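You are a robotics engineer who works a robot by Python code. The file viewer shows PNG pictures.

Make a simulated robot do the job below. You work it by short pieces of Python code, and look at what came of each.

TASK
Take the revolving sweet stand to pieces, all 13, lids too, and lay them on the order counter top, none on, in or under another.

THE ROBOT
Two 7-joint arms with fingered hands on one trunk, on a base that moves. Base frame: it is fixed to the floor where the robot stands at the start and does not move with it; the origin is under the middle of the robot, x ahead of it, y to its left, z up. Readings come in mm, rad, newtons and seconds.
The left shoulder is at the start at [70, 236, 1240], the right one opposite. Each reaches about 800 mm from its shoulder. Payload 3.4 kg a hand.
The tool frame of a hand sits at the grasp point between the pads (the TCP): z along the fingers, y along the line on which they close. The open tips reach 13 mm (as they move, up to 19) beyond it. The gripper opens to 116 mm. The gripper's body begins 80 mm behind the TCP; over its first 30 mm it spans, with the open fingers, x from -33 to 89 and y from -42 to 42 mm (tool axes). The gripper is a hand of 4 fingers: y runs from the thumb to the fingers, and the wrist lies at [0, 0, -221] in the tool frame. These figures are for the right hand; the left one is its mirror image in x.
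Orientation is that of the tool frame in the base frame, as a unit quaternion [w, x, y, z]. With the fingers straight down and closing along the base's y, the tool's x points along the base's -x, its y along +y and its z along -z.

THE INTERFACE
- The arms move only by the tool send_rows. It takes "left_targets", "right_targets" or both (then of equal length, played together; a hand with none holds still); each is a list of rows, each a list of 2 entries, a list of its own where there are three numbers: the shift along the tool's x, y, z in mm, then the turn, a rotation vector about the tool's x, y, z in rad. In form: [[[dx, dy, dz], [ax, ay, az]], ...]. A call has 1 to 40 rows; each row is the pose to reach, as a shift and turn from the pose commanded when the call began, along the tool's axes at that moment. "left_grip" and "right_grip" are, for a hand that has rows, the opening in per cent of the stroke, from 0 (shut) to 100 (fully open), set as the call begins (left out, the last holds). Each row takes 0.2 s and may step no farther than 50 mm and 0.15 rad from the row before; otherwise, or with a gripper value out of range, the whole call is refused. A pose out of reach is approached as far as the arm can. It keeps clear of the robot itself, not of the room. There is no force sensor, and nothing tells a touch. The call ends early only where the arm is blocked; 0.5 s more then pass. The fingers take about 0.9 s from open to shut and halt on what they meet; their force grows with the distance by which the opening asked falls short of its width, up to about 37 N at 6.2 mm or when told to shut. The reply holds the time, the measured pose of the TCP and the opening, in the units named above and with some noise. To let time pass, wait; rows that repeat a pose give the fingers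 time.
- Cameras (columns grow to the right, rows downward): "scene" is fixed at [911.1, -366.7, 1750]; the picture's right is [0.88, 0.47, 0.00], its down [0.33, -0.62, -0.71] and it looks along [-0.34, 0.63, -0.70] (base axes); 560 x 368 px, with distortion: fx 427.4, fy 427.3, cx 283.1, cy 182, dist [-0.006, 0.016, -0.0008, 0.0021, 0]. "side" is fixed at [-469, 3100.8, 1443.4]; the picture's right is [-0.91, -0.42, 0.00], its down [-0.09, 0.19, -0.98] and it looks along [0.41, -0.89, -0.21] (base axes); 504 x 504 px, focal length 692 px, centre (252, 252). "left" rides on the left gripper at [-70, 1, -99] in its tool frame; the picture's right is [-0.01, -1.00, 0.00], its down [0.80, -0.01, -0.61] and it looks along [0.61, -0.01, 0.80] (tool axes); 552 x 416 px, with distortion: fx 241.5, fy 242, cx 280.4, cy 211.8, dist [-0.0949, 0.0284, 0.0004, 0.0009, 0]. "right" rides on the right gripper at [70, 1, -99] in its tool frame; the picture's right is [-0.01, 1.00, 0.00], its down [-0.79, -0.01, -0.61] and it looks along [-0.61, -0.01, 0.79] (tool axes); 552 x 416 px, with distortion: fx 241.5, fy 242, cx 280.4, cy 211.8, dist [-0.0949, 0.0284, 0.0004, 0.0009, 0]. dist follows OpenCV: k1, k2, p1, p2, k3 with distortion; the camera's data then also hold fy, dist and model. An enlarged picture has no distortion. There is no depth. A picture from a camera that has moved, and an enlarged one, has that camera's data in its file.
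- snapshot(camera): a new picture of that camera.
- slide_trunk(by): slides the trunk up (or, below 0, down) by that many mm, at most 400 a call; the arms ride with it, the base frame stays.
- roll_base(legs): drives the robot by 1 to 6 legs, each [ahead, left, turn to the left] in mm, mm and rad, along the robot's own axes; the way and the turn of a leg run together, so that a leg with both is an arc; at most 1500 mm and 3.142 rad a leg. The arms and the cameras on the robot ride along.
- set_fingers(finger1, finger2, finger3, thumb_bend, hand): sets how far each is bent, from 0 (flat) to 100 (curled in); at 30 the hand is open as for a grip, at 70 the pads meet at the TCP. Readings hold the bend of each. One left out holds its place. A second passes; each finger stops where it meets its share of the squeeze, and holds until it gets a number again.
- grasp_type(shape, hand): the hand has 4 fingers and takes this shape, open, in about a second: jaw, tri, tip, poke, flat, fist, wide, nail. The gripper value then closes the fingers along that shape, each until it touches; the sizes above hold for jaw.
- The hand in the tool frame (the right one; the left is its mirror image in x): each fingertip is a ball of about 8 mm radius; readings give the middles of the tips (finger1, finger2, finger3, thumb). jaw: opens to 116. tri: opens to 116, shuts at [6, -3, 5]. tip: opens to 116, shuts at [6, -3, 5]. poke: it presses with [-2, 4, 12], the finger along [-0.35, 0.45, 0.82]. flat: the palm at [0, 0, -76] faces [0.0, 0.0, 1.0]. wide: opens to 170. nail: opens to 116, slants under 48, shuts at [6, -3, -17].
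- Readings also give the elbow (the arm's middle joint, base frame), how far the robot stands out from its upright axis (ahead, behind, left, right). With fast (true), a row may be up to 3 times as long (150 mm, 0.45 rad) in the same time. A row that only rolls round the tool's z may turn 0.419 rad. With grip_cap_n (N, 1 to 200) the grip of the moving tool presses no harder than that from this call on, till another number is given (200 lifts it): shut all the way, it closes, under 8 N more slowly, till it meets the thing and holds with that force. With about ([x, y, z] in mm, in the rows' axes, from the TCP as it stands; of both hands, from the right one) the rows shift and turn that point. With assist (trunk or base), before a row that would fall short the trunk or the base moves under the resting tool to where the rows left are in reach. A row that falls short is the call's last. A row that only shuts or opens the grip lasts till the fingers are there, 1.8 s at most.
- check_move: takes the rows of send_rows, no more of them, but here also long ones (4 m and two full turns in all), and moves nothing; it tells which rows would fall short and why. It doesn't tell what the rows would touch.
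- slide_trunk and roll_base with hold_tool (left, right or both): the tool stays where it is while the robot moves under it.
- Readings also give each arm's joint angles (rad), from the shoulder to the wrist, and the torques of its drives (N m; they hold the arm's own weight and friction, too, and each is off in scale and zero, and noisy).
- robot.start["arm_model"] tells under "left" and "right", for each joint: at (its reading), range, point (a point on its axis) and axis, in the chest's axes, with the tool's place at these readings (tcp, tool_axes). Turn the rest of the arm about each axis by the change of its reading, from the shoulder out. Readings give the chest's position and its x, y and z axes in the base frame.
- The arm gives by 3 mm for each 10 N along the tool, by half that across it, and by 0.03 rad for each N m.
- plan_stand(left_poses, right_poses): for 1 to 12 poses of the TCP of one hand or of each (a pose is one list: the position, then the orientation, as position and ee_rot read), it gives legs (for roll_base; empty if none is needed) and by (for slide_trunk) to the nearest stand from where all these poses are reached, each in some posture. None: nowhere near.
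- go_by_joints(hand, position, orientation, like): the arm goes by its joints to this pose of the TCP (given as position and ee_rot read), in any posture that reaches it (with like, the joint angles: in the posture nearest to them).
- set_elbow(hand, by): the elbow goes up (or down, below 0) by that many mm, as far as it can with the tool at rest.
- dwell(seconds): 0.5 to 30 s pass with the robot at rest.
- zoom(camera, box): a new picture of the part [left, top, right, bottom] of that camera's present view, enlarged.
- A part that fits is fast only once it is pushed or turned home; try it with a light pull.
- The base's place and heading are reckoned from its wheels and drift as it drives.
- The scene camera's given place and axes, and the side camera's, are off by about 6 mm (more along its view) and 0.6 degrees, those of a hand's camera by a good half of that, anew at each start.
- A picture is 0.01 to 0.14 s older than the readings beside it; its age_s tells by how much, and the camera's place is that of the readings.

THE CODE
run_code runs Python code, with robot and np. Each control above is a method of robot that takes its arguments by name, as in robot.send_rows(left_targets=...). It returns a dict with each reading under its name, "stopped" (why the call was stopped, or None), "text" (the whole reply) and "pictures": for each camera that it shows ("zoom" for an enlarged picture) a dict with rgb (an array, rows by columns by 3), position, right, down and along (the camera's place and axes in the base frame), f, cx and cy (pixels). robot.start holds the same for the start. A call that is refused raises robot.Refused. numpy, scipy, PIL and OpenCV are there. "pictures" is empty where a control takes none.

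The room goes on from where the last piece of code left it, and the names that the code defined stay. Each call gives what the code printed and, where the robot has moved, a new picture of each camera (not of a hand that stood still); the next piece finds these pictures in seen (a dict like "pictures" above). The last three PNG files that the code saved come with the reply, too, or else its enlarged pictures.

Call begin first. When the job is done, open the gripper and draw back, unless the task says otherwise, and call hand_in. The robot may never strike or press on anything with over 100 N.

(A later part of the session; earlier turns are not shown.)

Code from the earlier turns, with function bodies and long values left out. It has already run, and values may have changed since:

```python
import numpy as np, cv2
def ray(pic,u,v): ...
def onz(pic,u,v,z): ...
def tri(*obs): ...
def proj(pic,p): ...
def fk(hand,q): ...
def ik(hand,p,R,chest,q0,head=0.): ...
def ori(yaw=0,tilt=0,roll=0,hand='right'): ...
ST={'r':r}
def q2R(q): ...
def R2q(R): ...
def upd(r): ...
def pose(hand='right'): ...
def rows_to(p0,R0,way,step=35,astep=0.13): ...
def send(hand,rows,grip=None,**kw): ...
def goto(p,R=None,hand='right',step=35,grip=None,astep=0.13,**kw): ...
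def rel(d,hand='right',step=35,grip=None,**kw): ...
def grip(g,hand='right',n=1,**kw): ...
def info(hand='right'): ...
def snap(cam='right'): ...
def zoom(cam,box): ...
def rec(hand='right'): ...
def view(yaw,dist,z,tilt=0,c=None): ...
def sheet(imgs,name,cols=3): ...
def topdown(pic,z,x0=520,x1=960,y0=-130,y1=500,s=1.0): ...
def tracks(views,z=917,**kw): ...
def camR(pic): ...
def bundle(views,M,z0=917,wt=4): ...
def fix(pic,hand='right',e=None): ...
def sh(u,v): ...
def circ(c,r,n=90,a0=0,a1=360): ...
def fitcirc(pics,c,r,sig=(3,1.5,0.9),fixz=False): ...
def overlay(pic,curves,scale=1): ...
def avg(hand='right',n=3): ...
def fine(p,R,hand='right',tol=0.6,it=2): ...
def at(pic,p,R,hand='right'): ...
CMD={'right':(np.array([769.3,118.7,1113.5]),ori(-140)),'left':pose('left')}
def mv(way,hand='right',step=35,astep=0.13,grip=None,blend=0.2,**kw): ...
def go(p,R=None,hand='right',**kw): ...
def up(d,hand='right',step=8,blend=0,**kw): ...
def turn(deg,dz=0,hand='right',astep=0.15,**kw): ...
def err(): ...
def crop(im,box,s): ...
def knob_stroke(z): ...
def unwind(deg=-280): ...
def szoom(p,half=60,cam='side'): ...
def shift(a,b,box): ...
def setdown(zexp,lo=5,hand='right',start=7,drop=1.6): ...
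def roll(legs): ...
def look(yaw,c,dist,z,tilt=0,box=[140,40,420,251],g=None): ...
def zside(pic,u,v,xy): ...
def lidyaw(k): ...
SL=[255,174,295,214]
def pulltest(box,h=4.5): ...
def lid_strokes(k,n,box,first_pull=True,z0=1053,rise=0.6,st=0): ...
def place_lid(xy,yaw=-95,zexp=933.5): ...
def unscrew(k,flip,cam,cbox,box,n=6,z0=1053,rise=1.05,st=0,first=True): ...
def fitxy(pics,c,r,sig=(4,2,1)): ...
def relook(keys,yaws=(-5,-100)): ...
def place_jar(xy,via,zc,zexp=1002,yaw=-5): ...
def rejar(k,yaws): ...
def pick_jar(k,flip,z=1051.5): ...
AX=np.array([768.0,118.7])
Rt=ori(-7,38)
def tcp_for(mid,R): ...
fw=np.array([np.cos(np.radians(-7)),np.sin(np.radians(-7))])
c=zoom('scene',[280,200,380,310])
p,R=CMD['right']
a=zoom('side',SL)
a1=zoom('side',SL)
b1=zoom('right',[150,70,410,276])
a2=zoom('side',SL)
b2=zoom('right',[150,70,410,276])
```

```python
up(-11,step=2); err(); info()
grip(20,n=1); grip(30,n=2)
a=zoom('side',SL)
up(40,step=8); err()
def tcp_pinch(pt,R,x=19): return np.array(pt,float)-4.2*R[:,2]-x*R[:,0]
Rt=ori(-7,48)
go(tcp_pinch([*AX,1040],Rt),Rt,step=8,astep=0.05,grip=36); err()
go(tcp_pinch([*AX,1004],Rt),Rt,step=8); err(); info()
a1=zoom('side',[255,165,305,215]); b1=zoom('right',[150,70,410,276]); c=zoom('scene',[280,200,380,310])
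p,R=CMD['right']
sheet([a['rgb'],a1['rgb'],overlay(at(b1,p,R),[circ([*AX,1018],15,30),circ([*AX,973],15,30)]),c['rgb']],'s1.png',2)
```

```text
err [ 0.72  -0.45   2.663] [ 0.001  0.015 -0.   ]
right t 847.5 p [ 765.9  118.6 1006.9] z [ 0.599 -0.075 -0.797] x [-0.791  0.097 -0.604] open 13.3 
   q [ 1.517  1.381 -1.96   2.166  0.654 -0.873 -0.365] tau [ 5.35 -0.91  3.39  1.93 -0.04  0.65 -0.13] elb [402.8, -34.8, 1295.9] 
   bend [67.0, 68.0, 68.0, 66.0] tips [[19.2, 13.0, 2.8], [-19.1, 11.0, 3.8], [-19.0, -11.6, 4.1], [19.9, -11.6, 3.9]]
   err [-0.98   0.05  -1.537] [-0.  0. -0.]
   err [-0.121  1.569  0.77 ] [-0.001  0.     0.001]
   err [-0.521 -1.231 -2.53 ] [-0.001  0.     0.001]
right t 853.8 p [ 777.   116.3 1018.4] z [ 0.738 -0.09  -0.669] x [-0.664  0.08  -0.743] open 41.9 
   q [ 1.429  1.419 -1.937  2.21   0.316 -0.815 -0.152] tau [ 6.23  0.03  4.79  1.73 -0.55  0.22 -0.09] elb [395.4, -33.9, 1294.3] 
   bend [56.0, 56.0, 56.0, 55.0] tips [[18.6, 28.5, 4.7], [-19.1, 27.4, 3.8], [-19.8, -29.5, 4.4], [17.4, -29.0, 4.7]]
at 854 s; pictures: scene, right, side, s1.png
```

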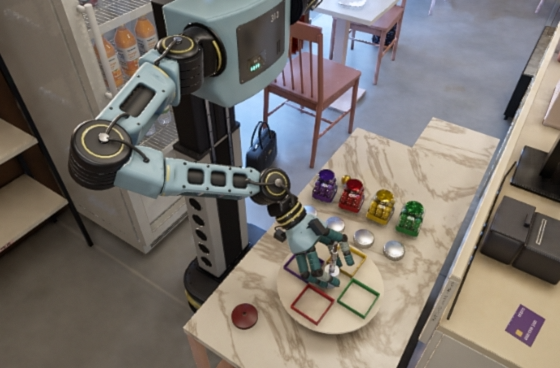

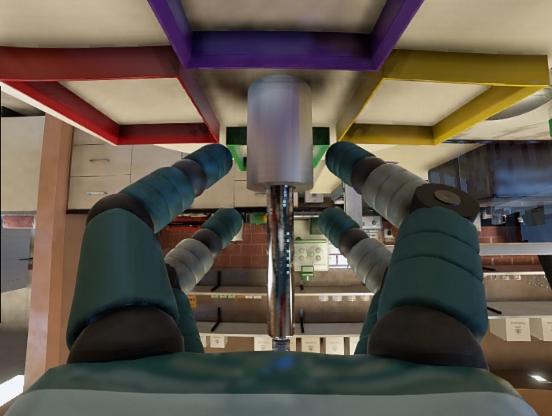

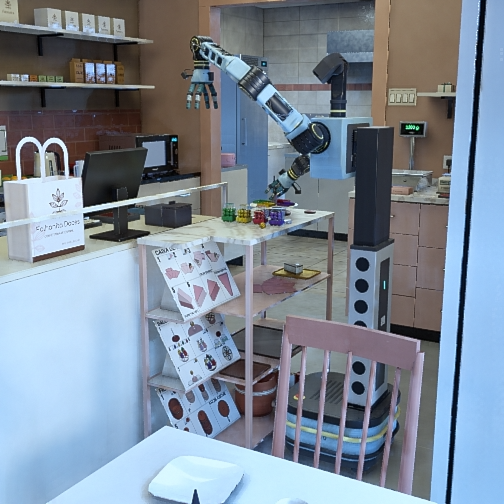

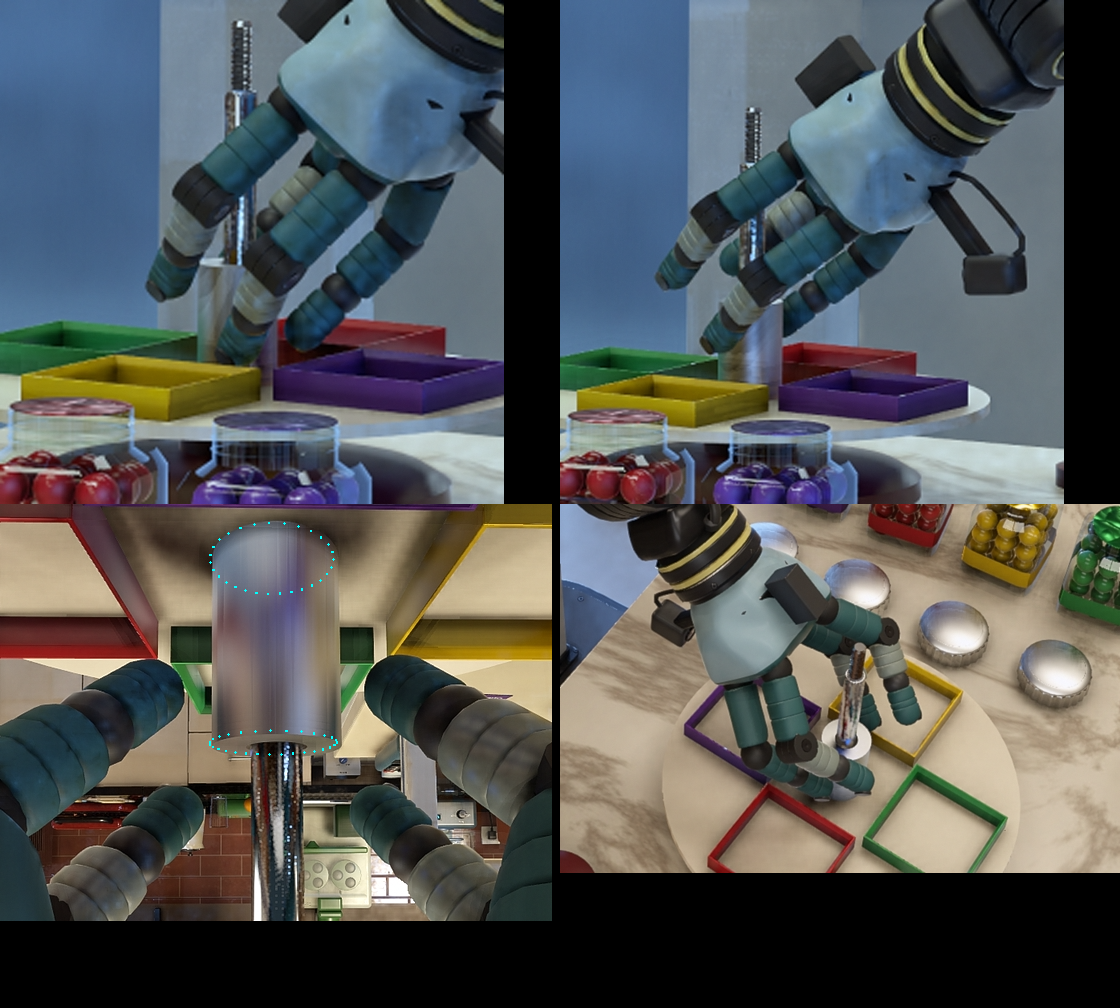

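```python
send('right',[[[0,0,0],[0,0,0]]],None,grip_cap_n=200)
upd(robot.set_fingers(finger1=60,thumb_bend=60,hand='right')); info()
upd(robot.set_fingers(finger1=70,thumb_bend=70,hand='right')); upd(robot.dwell(seconds=0.5)); info()
a1=zoom('side',SL); b1=zoom('right',[150,70,410,276])
up(12,step=2); err(); info()
a2=zoom('side',SL); b2=zoom('right',[150,70,410,276])
sheet([a1['rgb'],a2['rgb'],b1['rgb'],b2['rgb']],'s1.png',2)
```

```text
right t 854.9 p [ 777.   116.5 1018.5] z [ 0.736 -0.09  -0.671] x [-0.666  0.08  -0.742] open 30.8 
   q [ 1.429  1.419 -1.937  2.21   0.318 -0.817 -0.152] tau [ 6.77  0.39  4.96  1.92 -0.51  0.16 -0.13] elb [395.4, -33.9, 1294.3] 
   bend [60.0, 56.0, 56.0, 60.0] tips [[19.0, 23.4, 5.4], [-19.1, 27.4, 3.8], [-19.8, -29.5, 4.4], [17.7, -22.8, 4.7]]
right t 856.5 p [ 776.5  108.7 1020.8] z [ 0.736 -0.1   -0.67 ] x [-0.666  0.072 -0.742] open 23.8 
   q [ 1.435  1.424 -1.937  2.206  0.325 -0.822 -0.171] tau [ 5.82 -7.72  4.12  9.36  0.62  3.88  0.25] elb [390.9, -39.3, 1291.7] 
   bend [54.0, 56.0, 56.0, 70.0] tips [[19.0, 28.7, 9.6], [-19.1, 27.4, 3.8], [-19.8, -29.5, 4.4], [19.4, -8.3, 5.5]]
  big error [ 0.583 -6.885 -4.524] [-0.011  0.003  0.001]
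   err [ 0.583 -6.885 -4.524] [-0.011  0.003  0.001]
right t 858.1 p [ 778.   110.4 1027.9] z [ 0.736 -0.098 -0.67 ] x [-0.666  0.072 -0.742] open 23.2 
   q [ 1.449  1.438 -1.923  2.225  0.358 -0.833 -0.199] tau [10.15 -4.93  8.52  8.21 -0.59  3.18  0.16] elb [386.8, -36.0, 1292.0] 
   bend [54.0, 56.0, 56.0, 70.0] tips [[18.3, 30.4, 10.5], [-19.1, 27.4, 3.8], [-19.8, -29.5, 4.4], [20.4, -8.6, 5.9]]
at 858 s; pictures: scene, right, left, side, s1.png
```

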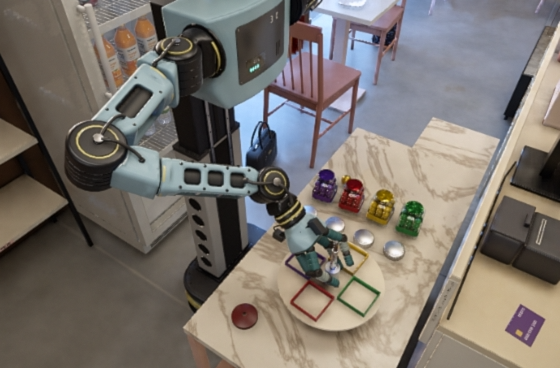

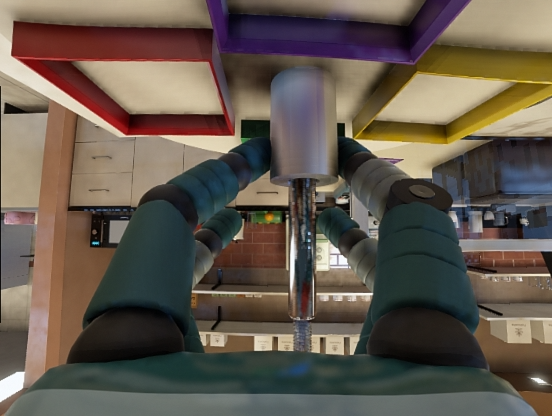

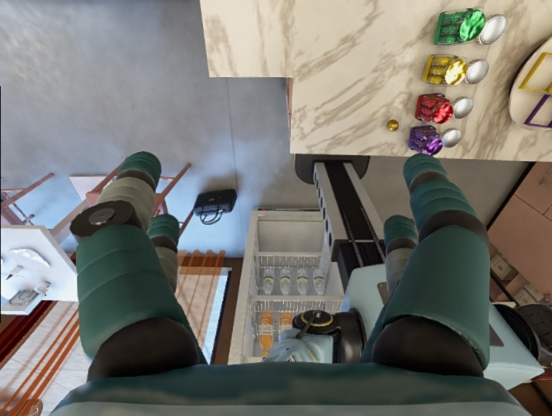

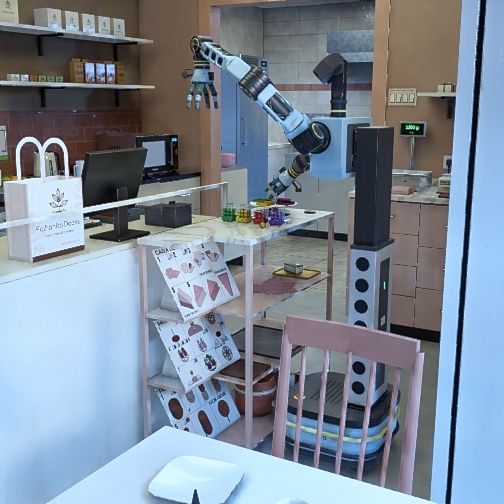

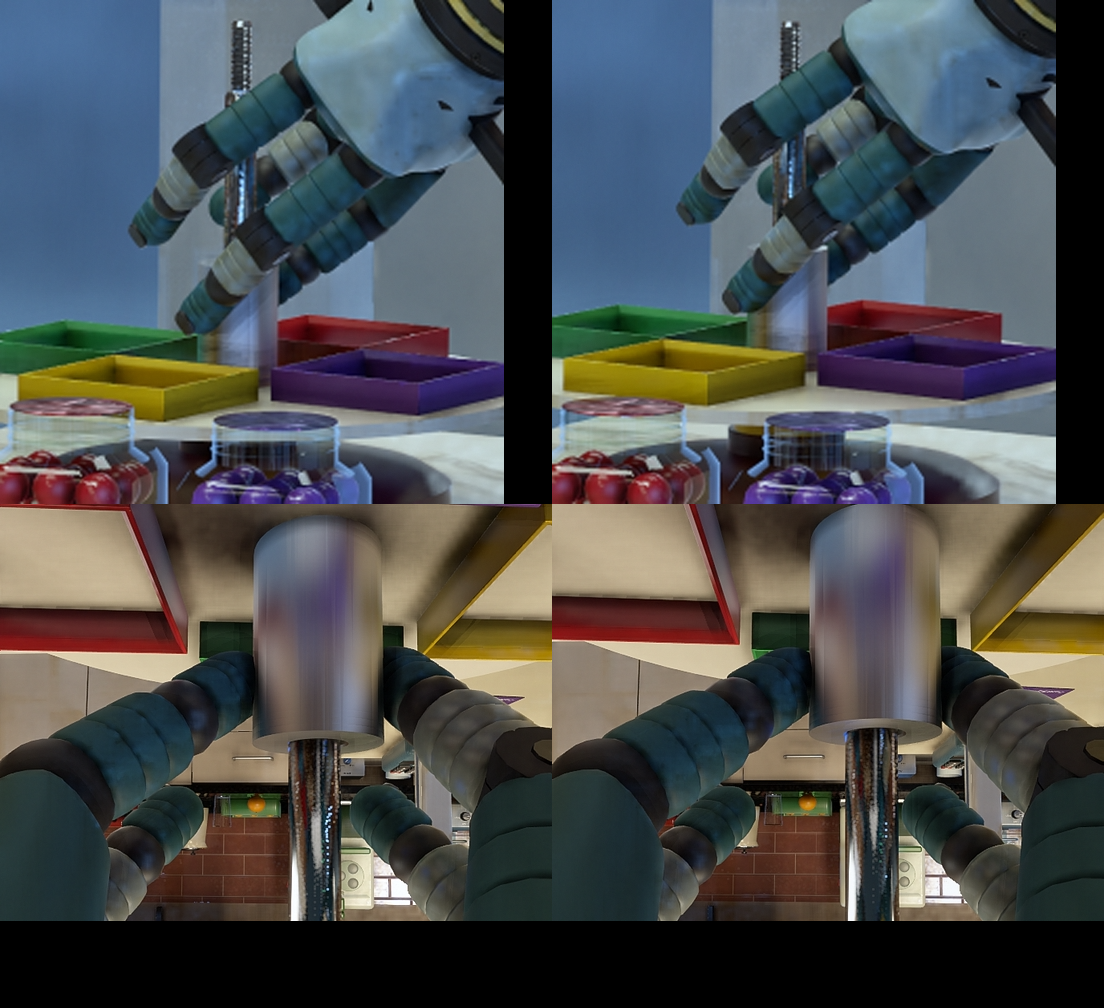

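```python
up(-9,step=2); err()
upd(robot.set_fingers(finger1=56,thumb_bend=62,hand='right')); info()
upd(robot.set_fingers(finger1=56,thumb_bend=56,hand='right')); info()
go(tcp_pinch([*AX,1004],Rt),Rt,step=8,grip=36,blend=0); err()
a1=zoom('side',SL); b1=zoom('right',[150,70,410,276])
p,R=CMD['right']
sheet([a1['rgb'],overlay(at(b1,p,R),[circ([*AX,1018],15,30),circ([*AX,973],15,30)])],'s1.png',2)
```

```text
big error [ 0.383 -7.185 -1.424] [-0.009  0.001 -0.   ]
   err [ 0.383 -7.185 -1.424] [-0.009  0.001 -0.   ]
right t 860.7 p [ 777.9  116.9 1023.3] z [ 0.736 -0.09  -0.671] x [-0.666  0.08  -0.742] open 33.2 
   q [ 1.429  1.424 -1.925  2.215  0.332 -0.819 -0.166] tau [ 6.71  0.52  4.74  1.76 -0.52  0.14 -0.16] elb [393.8, -34.8, 1289.7] 
   bend [56.0, 56.0, 56.0, 62.0] tips [[18.8, 28.2, 4.6], [-19.1, 27.4, 3.8], [-19.8, -29.5, 4.4], [19.5, -20.3, 5.1]]
right t 861.6 p [ 777.9  116.5 1023.2] z [ 0.736 -0.09  -0.671] x [-0.666  0.08  -0.742] open 41.9 
   q [ 1.429  1.424 -1.925  2.215  0.332 -0.819 -0.166] tau [ 6.53  0.47  5.04  1.31 -0.49  0.17 -0.12] elb [391.1, -37.2, 1293.7] 
   bend [56.0, 56.0, 56.0, 56.0] tips [[18.8, 28.2, 4.6], [-19.1, 27.4, 3.8], [-19.8, -29.5, 4.4], [18.6, -29.2, 5.3]]
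   err [ 0.679 -0.831  0.87 ] [-0.001  0.002  0.001]
at 862 s; pictures: scene, right, left, side, s1.png
```

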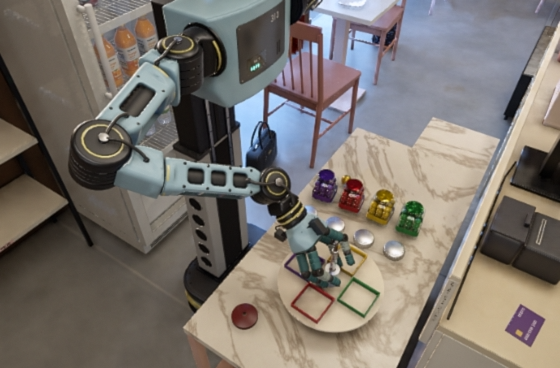

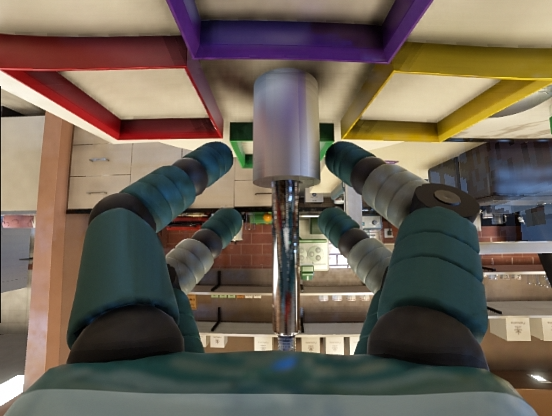

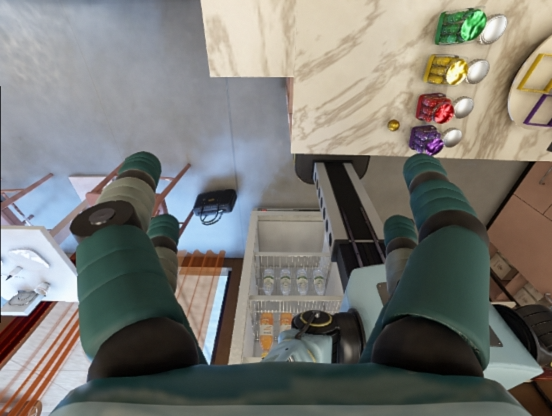

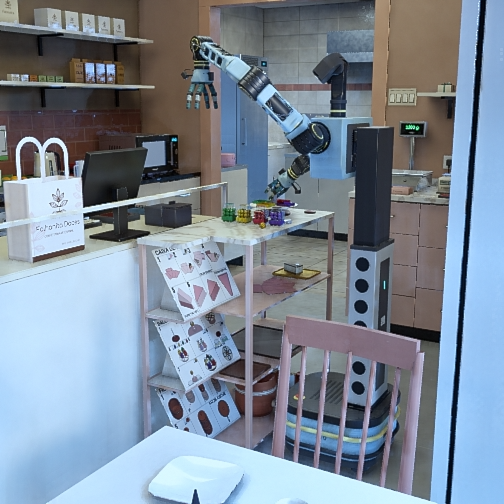

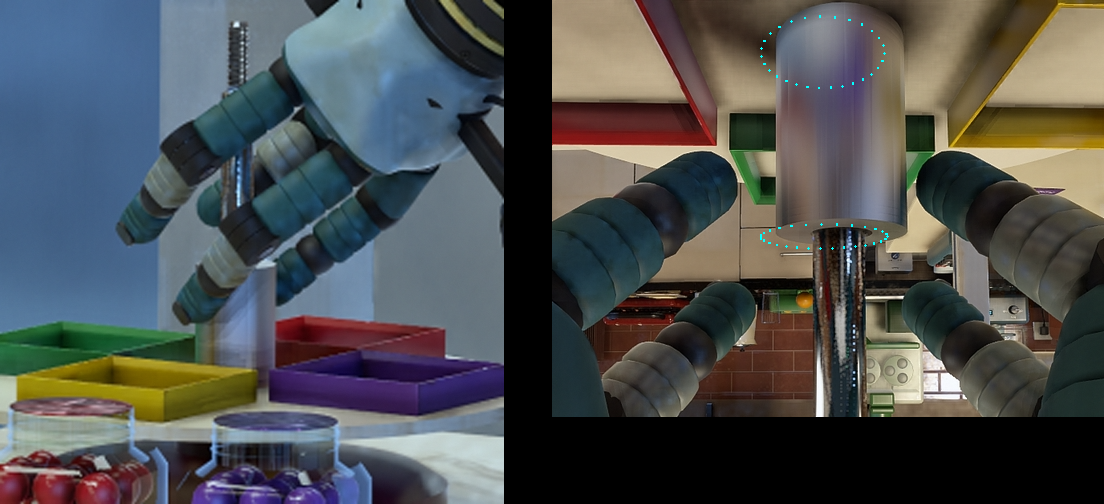

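```python
AX=np.array([767.5,121.8])
go(tcp_pinch([*AX,1003],Rt),Rt,step=8,blend=0); err()
b0=zoom('right',[150,70,410,276])
for g in (26,21,17,13):
    grip(g,n=2,grip_cap_n=22); r=ST['r']; print(g,r['right_opening'],r['right_fingertips'],r['right_joint torques'],pose()[0]-CMD['right'][0])
    if abs(r['right_joint torques'][5])>1.3: break
a1=zoom('side',SL); b1=zoom('right',[150,70,410,276])
p,R=CMD['right']
sheet([a1['rgb'],overlay(at(b0,p,R),[circ([*AX,1018],15,30),circ([*AX,973],15,30)]),b1['rgb']],'s1.png',3)
```

```text
err [-1.121 -1.231  0.37 ] [-0.002  0.    -0.001]
26 30.2 [[18.7, 24.2, 5.0], [-20.1, 22.6, 3.9], [-19.3, -23.0, 3.7], [17.8, -23.9, 5.1]] [6.97, 0.06, 4.92, 1.6, -0.5, 0.16, -0.15] [-1.021 -0.431 -0.13 ]
21 25.0 [[19.3, 20.4, 4.5], [-18.3, 14.8, 2.2], [-18.9, -14.8, 2.2], [17.9, -21.2, 4.6]] [7.39, 0.2, 5.36, 1.41, -0.48, 0.03, -0.19] [-1.221 -0.131 -0.03 ]
17 23.8 [[18.6, 20.3, 4.3], [-19.6, 4.5, -0.1], [-19.1, -5.8, -0.9], [18.3, -19.3, 2.7]] [6.64, 0.7, 4.93, 2.28, -0.5, 0.22, -0.12] [-0.621 -0.731 -0.43 ]
13 23.6 [[18.6, 20.3, 4.3], [-19.6, 4.5, -0.1], [-19.1, -5.8, -0.9], [18.3, -19.3, 2.7]] [7.02, 0.28, 5.06, 2.4, -0.49, 0.24, -0.14] [-0.621 -0.731 -0.43 ]
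at 867 s; pictures: scene, right, side, s1.png
```

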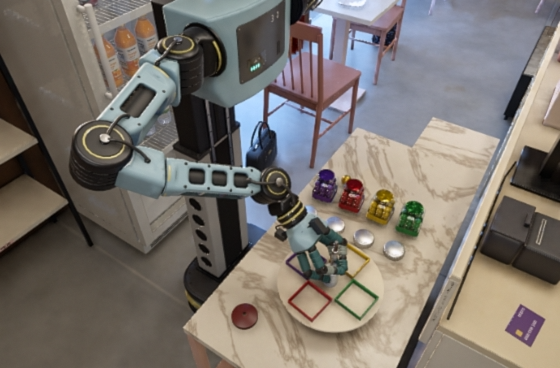

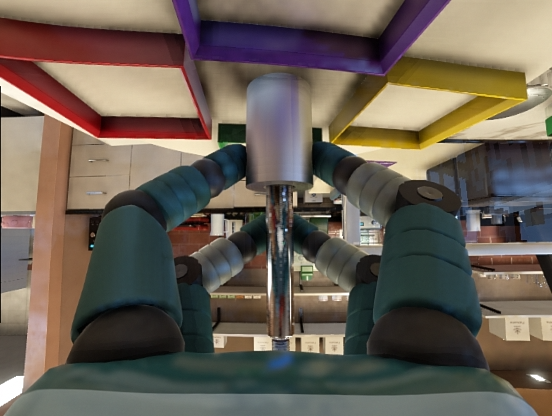

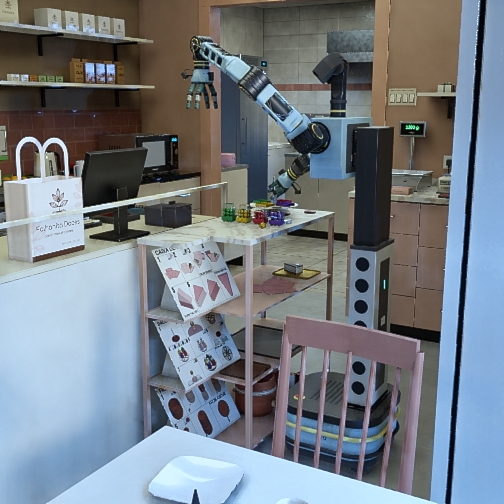

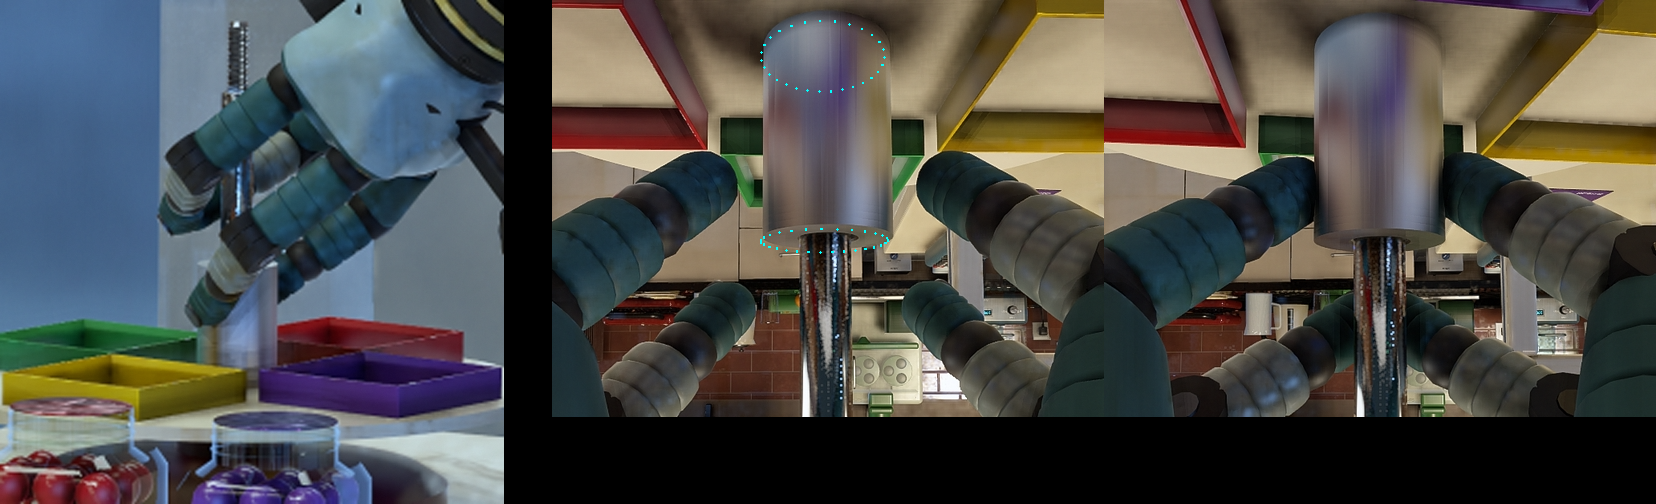

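```python
up(10,step=2); err(); info()
a1=zoom('side',SL); b1=zoom('right',[150,40,410,276])
up(15,step=3); err(); info()
a2=zoom('side',SL); b2=zoom('right',[150,40,410,276])
sheet([a1['rgb'],a2['rgb'],b1['rgb'],b2['rgb']],'s1.png',2)
```

```text
err [ 1.479  0.469 -1.83 ] [0.001 0.002 0.002]
right t 868.4 p [ 778.5  121.1 1028.1] z [ 0.737 -0.088 -0.671] x [-0.666  0.081 -0.742] open 23.6 
   q [ 1.435  1.426 -1.913  2.232  0.346 -0.838 -0.175] tau [ 8.44  0.52  6.58  2.58 -0.71  0.47 -0.18] elb [391.7, -35.9, 1294.6] 
   bend [62.0, 73.0, 72.0, 61.0] tips [[18.6, 20.3, 4.3], [-19.6, 4.5, -0.1], [-19.1, -5.8, -0.9], [18.3, -19.3, 2.7]]
   err [ 0.779  0.269 -0.93 ] [0.001 0.002 0.002]
right t 870.0 p [ 777.8  120.9 1044. ] z [ 0.737 -0.088 -0.671] x [-0.666  0.081 -0.742] open 23.6 
   q [ 1.461  1.452 -1.888  2.26   0.41  -0.857 -0.227] tau [ 8.2  -0.36  6.33  1.99 -0.69  0.45 -0.15] elb [381.6, -38.0, 1297.0] 
   bend [62.0, 73.0, 72.0, 61.0] tips [[18.6, 20.3, 4.3], [-19.6, 4.5, -0.1], [-19.1, -5.8, -0.9], [18.3, -19.3, 2.7]]
at 870 s; pictures: scene, right, side, s1.png
```

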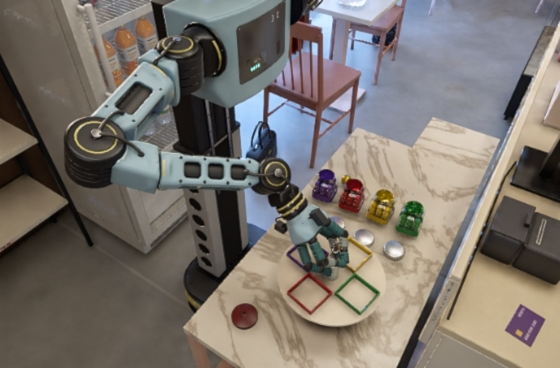

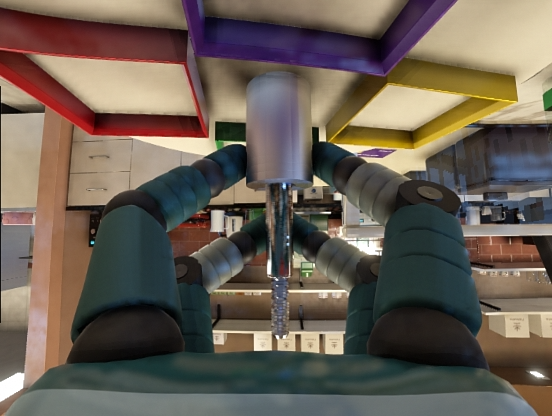

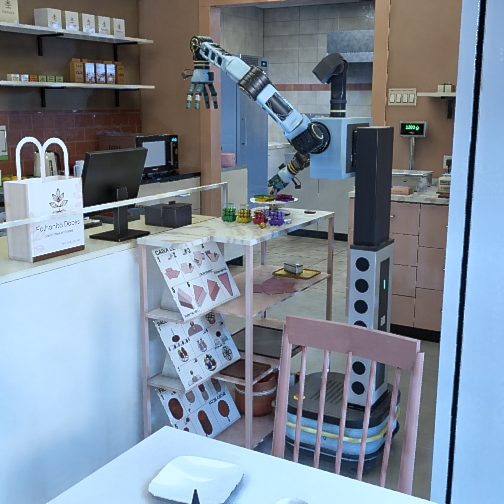

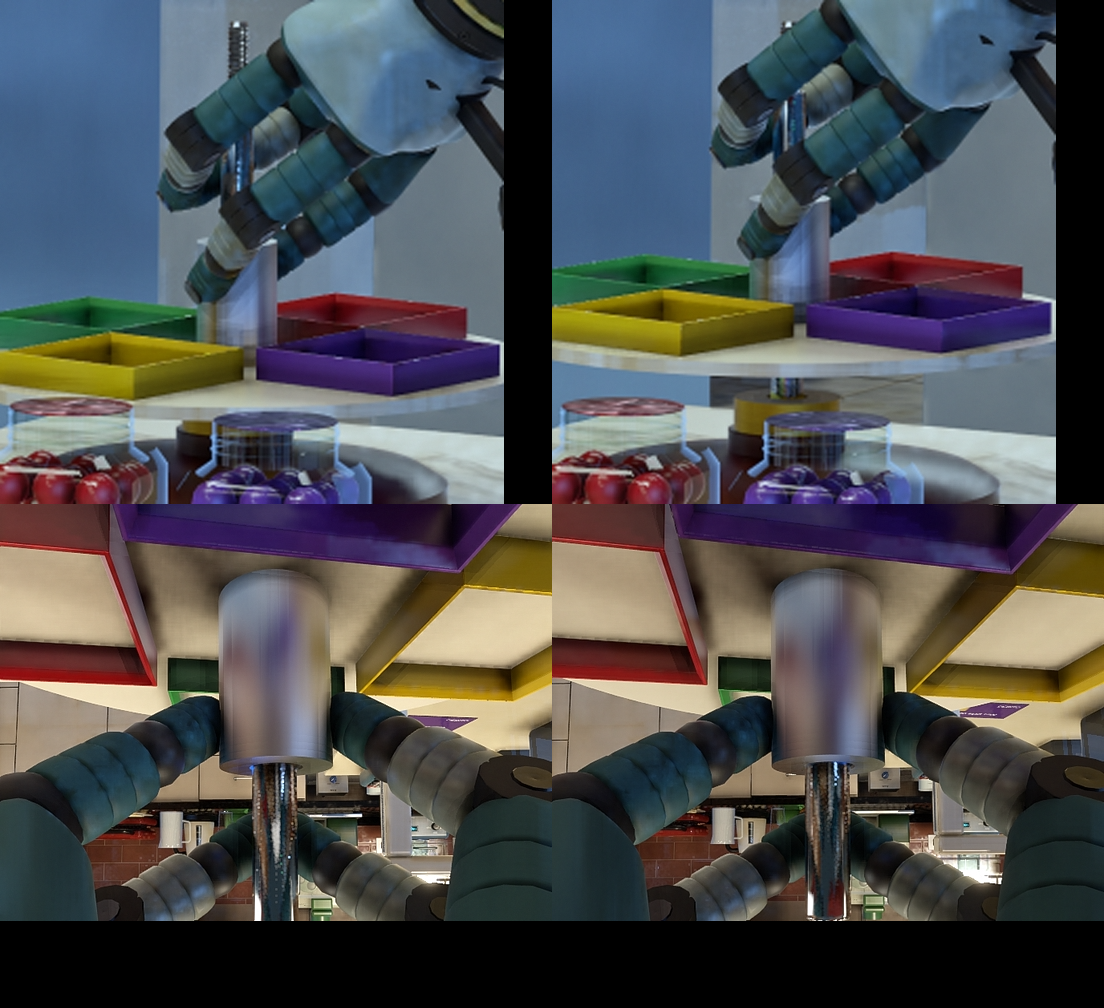

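```python
p,R=CMD['right']
print(robot.check_move(right_targets=rows_to(p,R,[(p+[0,0,145],R)],step=40))['text'])
ims=[]
for k in range(4):
    r=up(25,step=3.5); e=ST['err'][0]; print(k,e,r['right_joint torques'],r['right_opening'],r['right_fingertips'][0],r['right_fingertips'][3])
    ims.append(zoom('side',[250,160,300,214])['rgb'])
    if abs(e[2])>3.2 or r['right_joint torques'][0]>10.5 or r['stopped']: break
sheet(ims+[zoom('right',[150,40,410,276])['rgb']],'s1.png',3)
```

```text
every row is in reach
right fingertips at the last pose, as now bent (base frame): [[770.0, 142.0, 1173.0], [790.0, 124.0, 1205.0], [788.0, 113.0, 1205.0], [765.0, 103.0, 1175.0]]
0 [ 0.679  0.069 -1.53 ] [8.35, 0.09, 6.81, 2.07, -0.84, 0.28, -0.16] 22.7 [19.3, 19.4, 4.0] [18.0, -20.7, 3.6]
1 [-0.721 -0.031  0.87 ] [8.39, 0.05, 6.9, 1.51, -0.86, 0.44, -0.15] 22.7 [19.3, 19.4, 4.0] [18.0, -20.7, 3.6]
2 [ 1.479  0.269 -1.53 ] [8.03, -0.29, 6.98, 0.78, -0.9, 0.64, -0.15] 22.7 [19.3, 19.4, 4.0] [18.0, -20.7, 3.6]
3 [ 0.479  0.069 -0.13 ] [8.1, -0.62, 6.84, 0.75, -0.85, 0.55, -0.18] 22.7 [19.3, 19.4, 4.0] [18.0, -20.7, 3.6]
at 878 s; pictures: scene, right, side, s1.png
```

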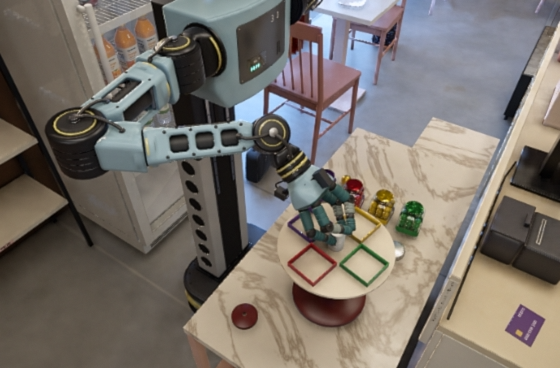

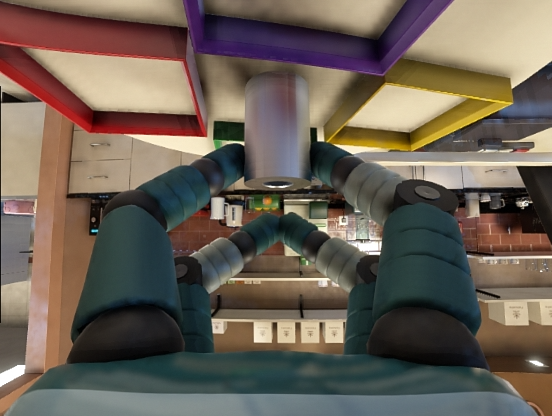

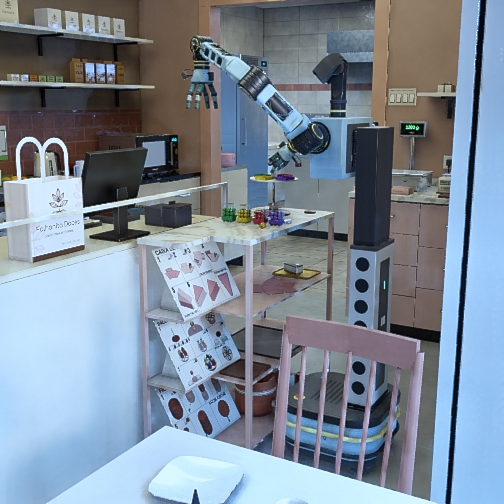

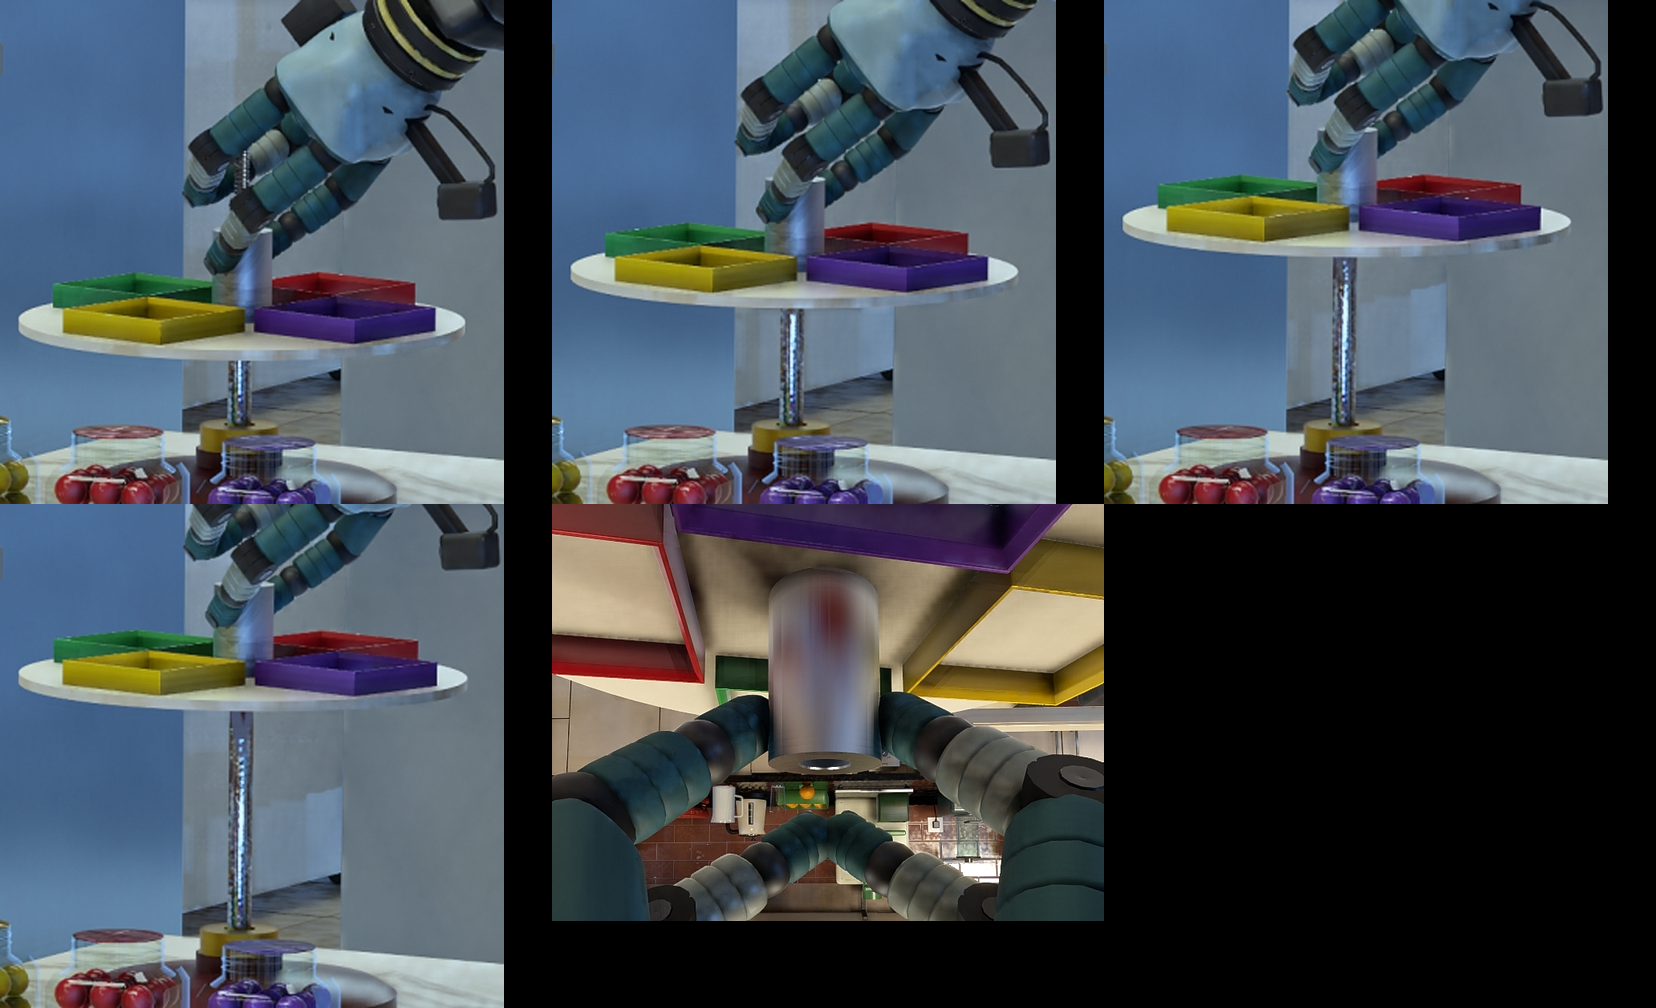

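```python
r=up(45,step=4); err(); info()
a=zoom('side',[250,150,300,204]); b=zoom('right',[150,40,410,276])
upd(robot.dwell(seconds=3)); info()
a1=zoom('side',[250,150,300,204]); b1=zoom('right',[150,40,410,276])
sheet([a['rgb'],a1['rgb'],b['rgb'],b1['rgb']],'s1.png',2)
TP=(825,565); Rp=ori(18,48)
p,R=CMD['right']
way=[(tcp_pinch([790,340,1173],ori(5,48)),ori(5,48)),(tcp_pinch([*TP,1130],Rp),Rp),(tcp_pinch([*TP,955],Rp),Rp)]
print(robot.check_move(right_targets=rows_to(p,R,way,step=45))['text'])
```

```text
err [-0.221  0.269  0.27 ] [-0.002  0.    -0.001]
right t 880.7 p [ 776.8  120.9 1190.2] z [ 0.737 -0.093 -0.669] x [-0.664  0.081 -0.743] open 22.7 
   q [ 1.691  1.532 -1.588  2.351  0.97  -1.112 -0.581] tau [ 7.91 -1.83  6.63 -0.2  -0.92  0.69 -0.13] elb [365.7, -39.9, 1316.9] 
   bend [63.0, 73.0, 72.0, 61.0] tips [[19.3, 19.4, 4.0], [-19.6, 4.5, -0.1], [-19.1, -5.8, -0.9], [18.0, -20.7, 3.6]]
right t 883.7 p [ 776.8  120.8 1190.1] z [ 0.738 -0.09  -0.669] x [-0.664  0.08  -0.743] open 22.7 
   q [ 1.689  1.532 -1.588  2.351  0.97  -1.11  -0.579] tau [ 7.6  -1.36  6.9  -0.03 -0.95  0.65 -0.12] elb [365.7, -39.9, 1316.9] 
   bend [63.0, 73.0, 72.0, 61.0] tips [[19.3, 19.4, 4.0], [-19.6, 4.5, -0.1], [-19.1, -5.8, -0.9], [18.0, -20.7, 3.6]]
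every row is in reach
right fingertips at the last pose, as now bent (base frame): [[819.0, 583.0, 954.0], [844.0, 576.0, 986.0], [847.0, 566.0, 986.0], [832.0, 546.0, 955.0]]
at 884 s; pictures: scene, right, side, s1.png
```

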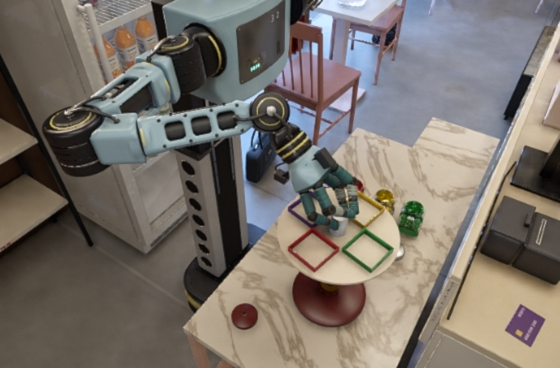

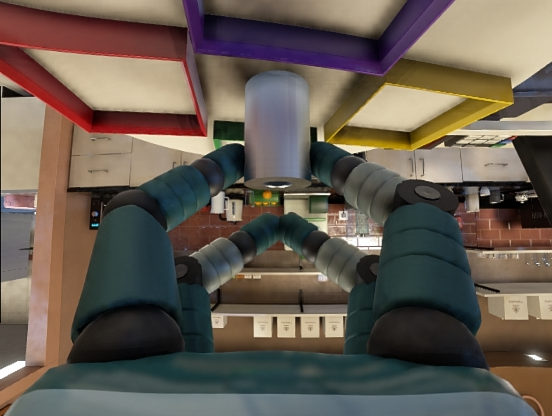

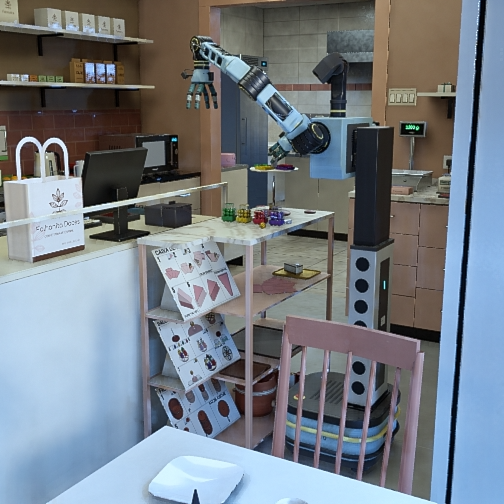

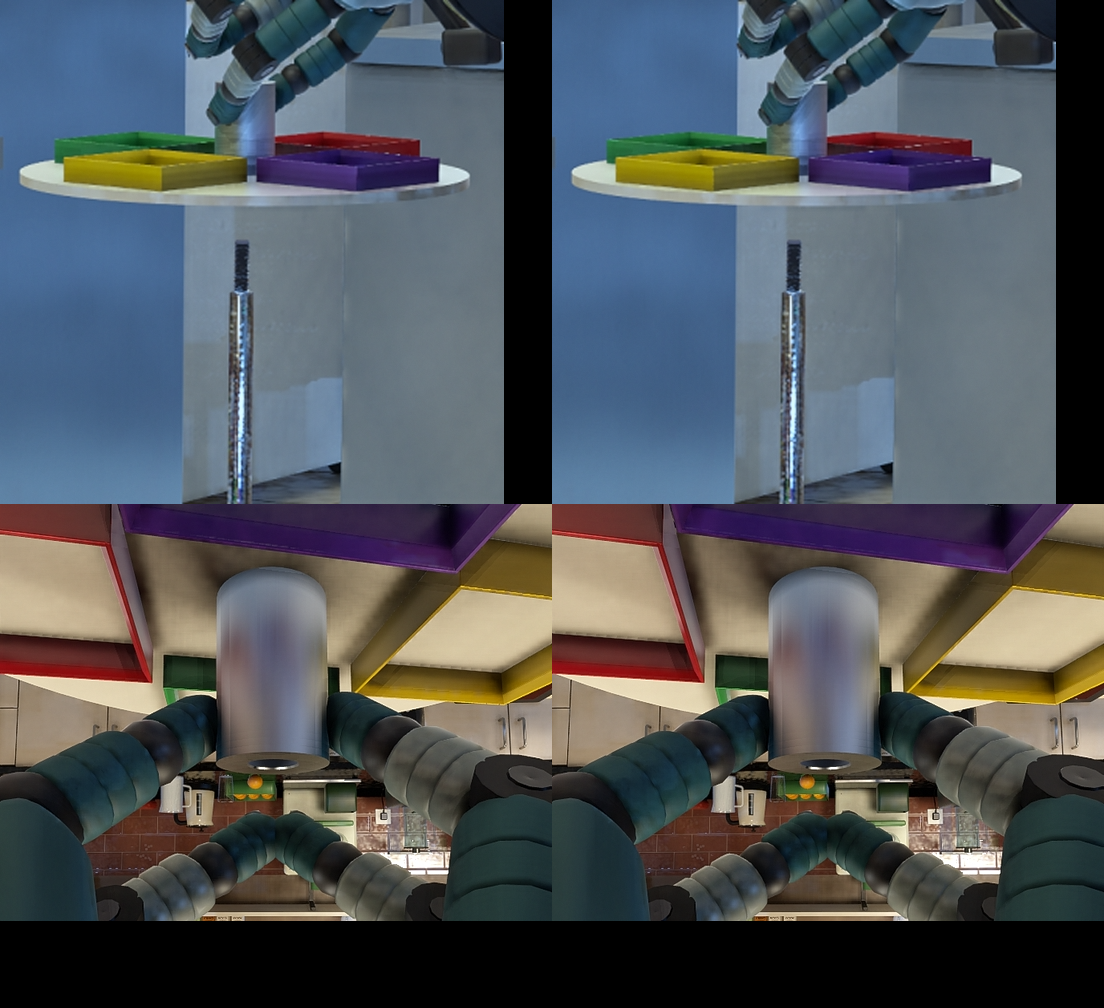

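```python
mv(way[:2],step=14,astep=0.04); err()
go(tcp_pinch([*TP,1000],Rp),Rp,step=12); err(); info()
a=szoom([*TP,990],150); b=zoom('scene',[320,110,500,260])
sheet([a['rgb'],b['rgb']],'s1.png',2)
```

```text
err [ 1.477 -0.864 -1.03 ] [-0.002 -0.003  0.001]
   err [ 0.677  0.936 -0.83 ] [-0.    -0.001  0.002]
right t 894.5 p [ 834.8  568.9 1016.1] z [ 0.707  0.231 -0.669] x [-0.635 -0.208 -0.744] open 22.4 
   q [ 1.374  0.037 -1.836  1.56   0.487 -1.094 -0.061] tau [13.16 -1.86  7.1   1.3  -1.07  0.17 -0.18] elb [621.7, 232.3, 1252.7] 
   bend [63.0, 73.0, 72.0, 61.0] tips [[20.1, 18.0, 3.8], [-19.6, 4.5, -0.1], [-19.1, -5.8, -0.9], [18.0, -20.7, 3.6]]
at 895 s; pictures: scene, right, side, s1.png
```

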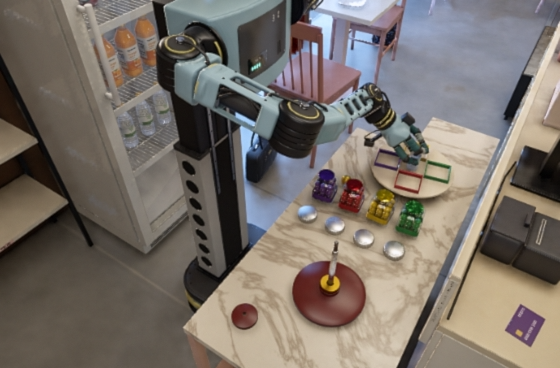

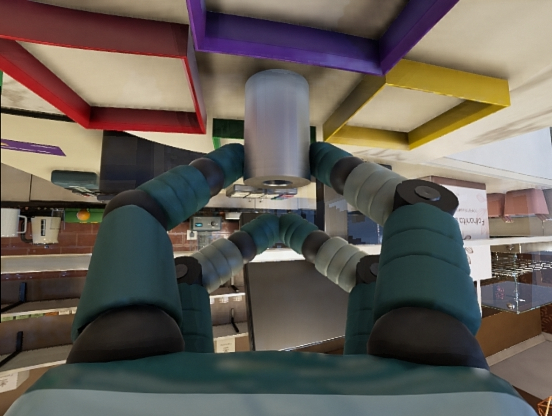

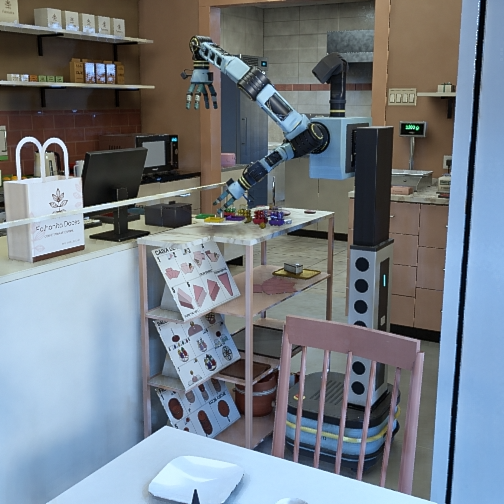

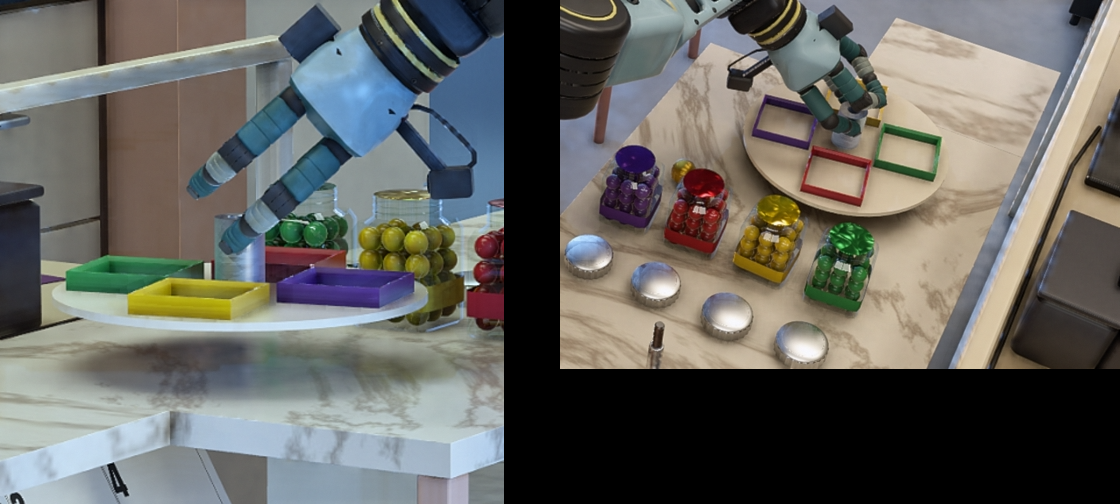

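```python
ok=setdown(975,start=8,lo=6); info()
a=szoom([*TP,970],150); b=zoom('right',[150,40,410,276])
sheet([a['rgb'],b['rgb']],'s1.png',2)
```

```text
z 983.5 e 0.6 F 28.4 [12.88, -2.74, 6.9, 1.61]
  z 982.0 e -0.5 F 27.4 [12.69, -2.51, 6.68, 1.33]
  z 980.5 e -0.2 F 28.9 [12.71, -2.36, 6.72, 1.68]
  z 979.0 e 1.6 F 28.6 [12.75, -2.69, 6.65, 1.74]
  z 977.5 e 0.9 F 29.0 [12.86, -2.13, 6.64, 1.46]
  z 976.0 e 0.1 F 28.0 [12.93, -2.89, 6.15, 1.44]
  z 974.5 e 1.2 F 26.2 [10.91, -0.82, 4.64, 1.25]
  z 973.0 e 1.2 F 22.1 [9.19, -1.7, 3.22, 1.73]
  touch
right t 902.3 p [834.1 567.6 974.2] z [ 0.707  0.231 -0.669] x [-0.635 -0.208 -0.744] open 21.9 
   q [ 1.304  0.007 -1.897  1.475  0.407 -1.033 -0.01 ] tau [ 9.19 -1.7   3.22  1.73  0.34 -0.05 -0.17] elb [618.7, 237.5, 1232.0] 
   bend [63.0, 73.0, 72.0, 61.0] tips [[18.9, 18.9, 3.6], [-19.6, 4.5, -0.1], [-19.1, -5.8, -0.9], [18.0, -20.7, 3.6]]
at 902 s; pictures: scene, right, side, s1.png
```

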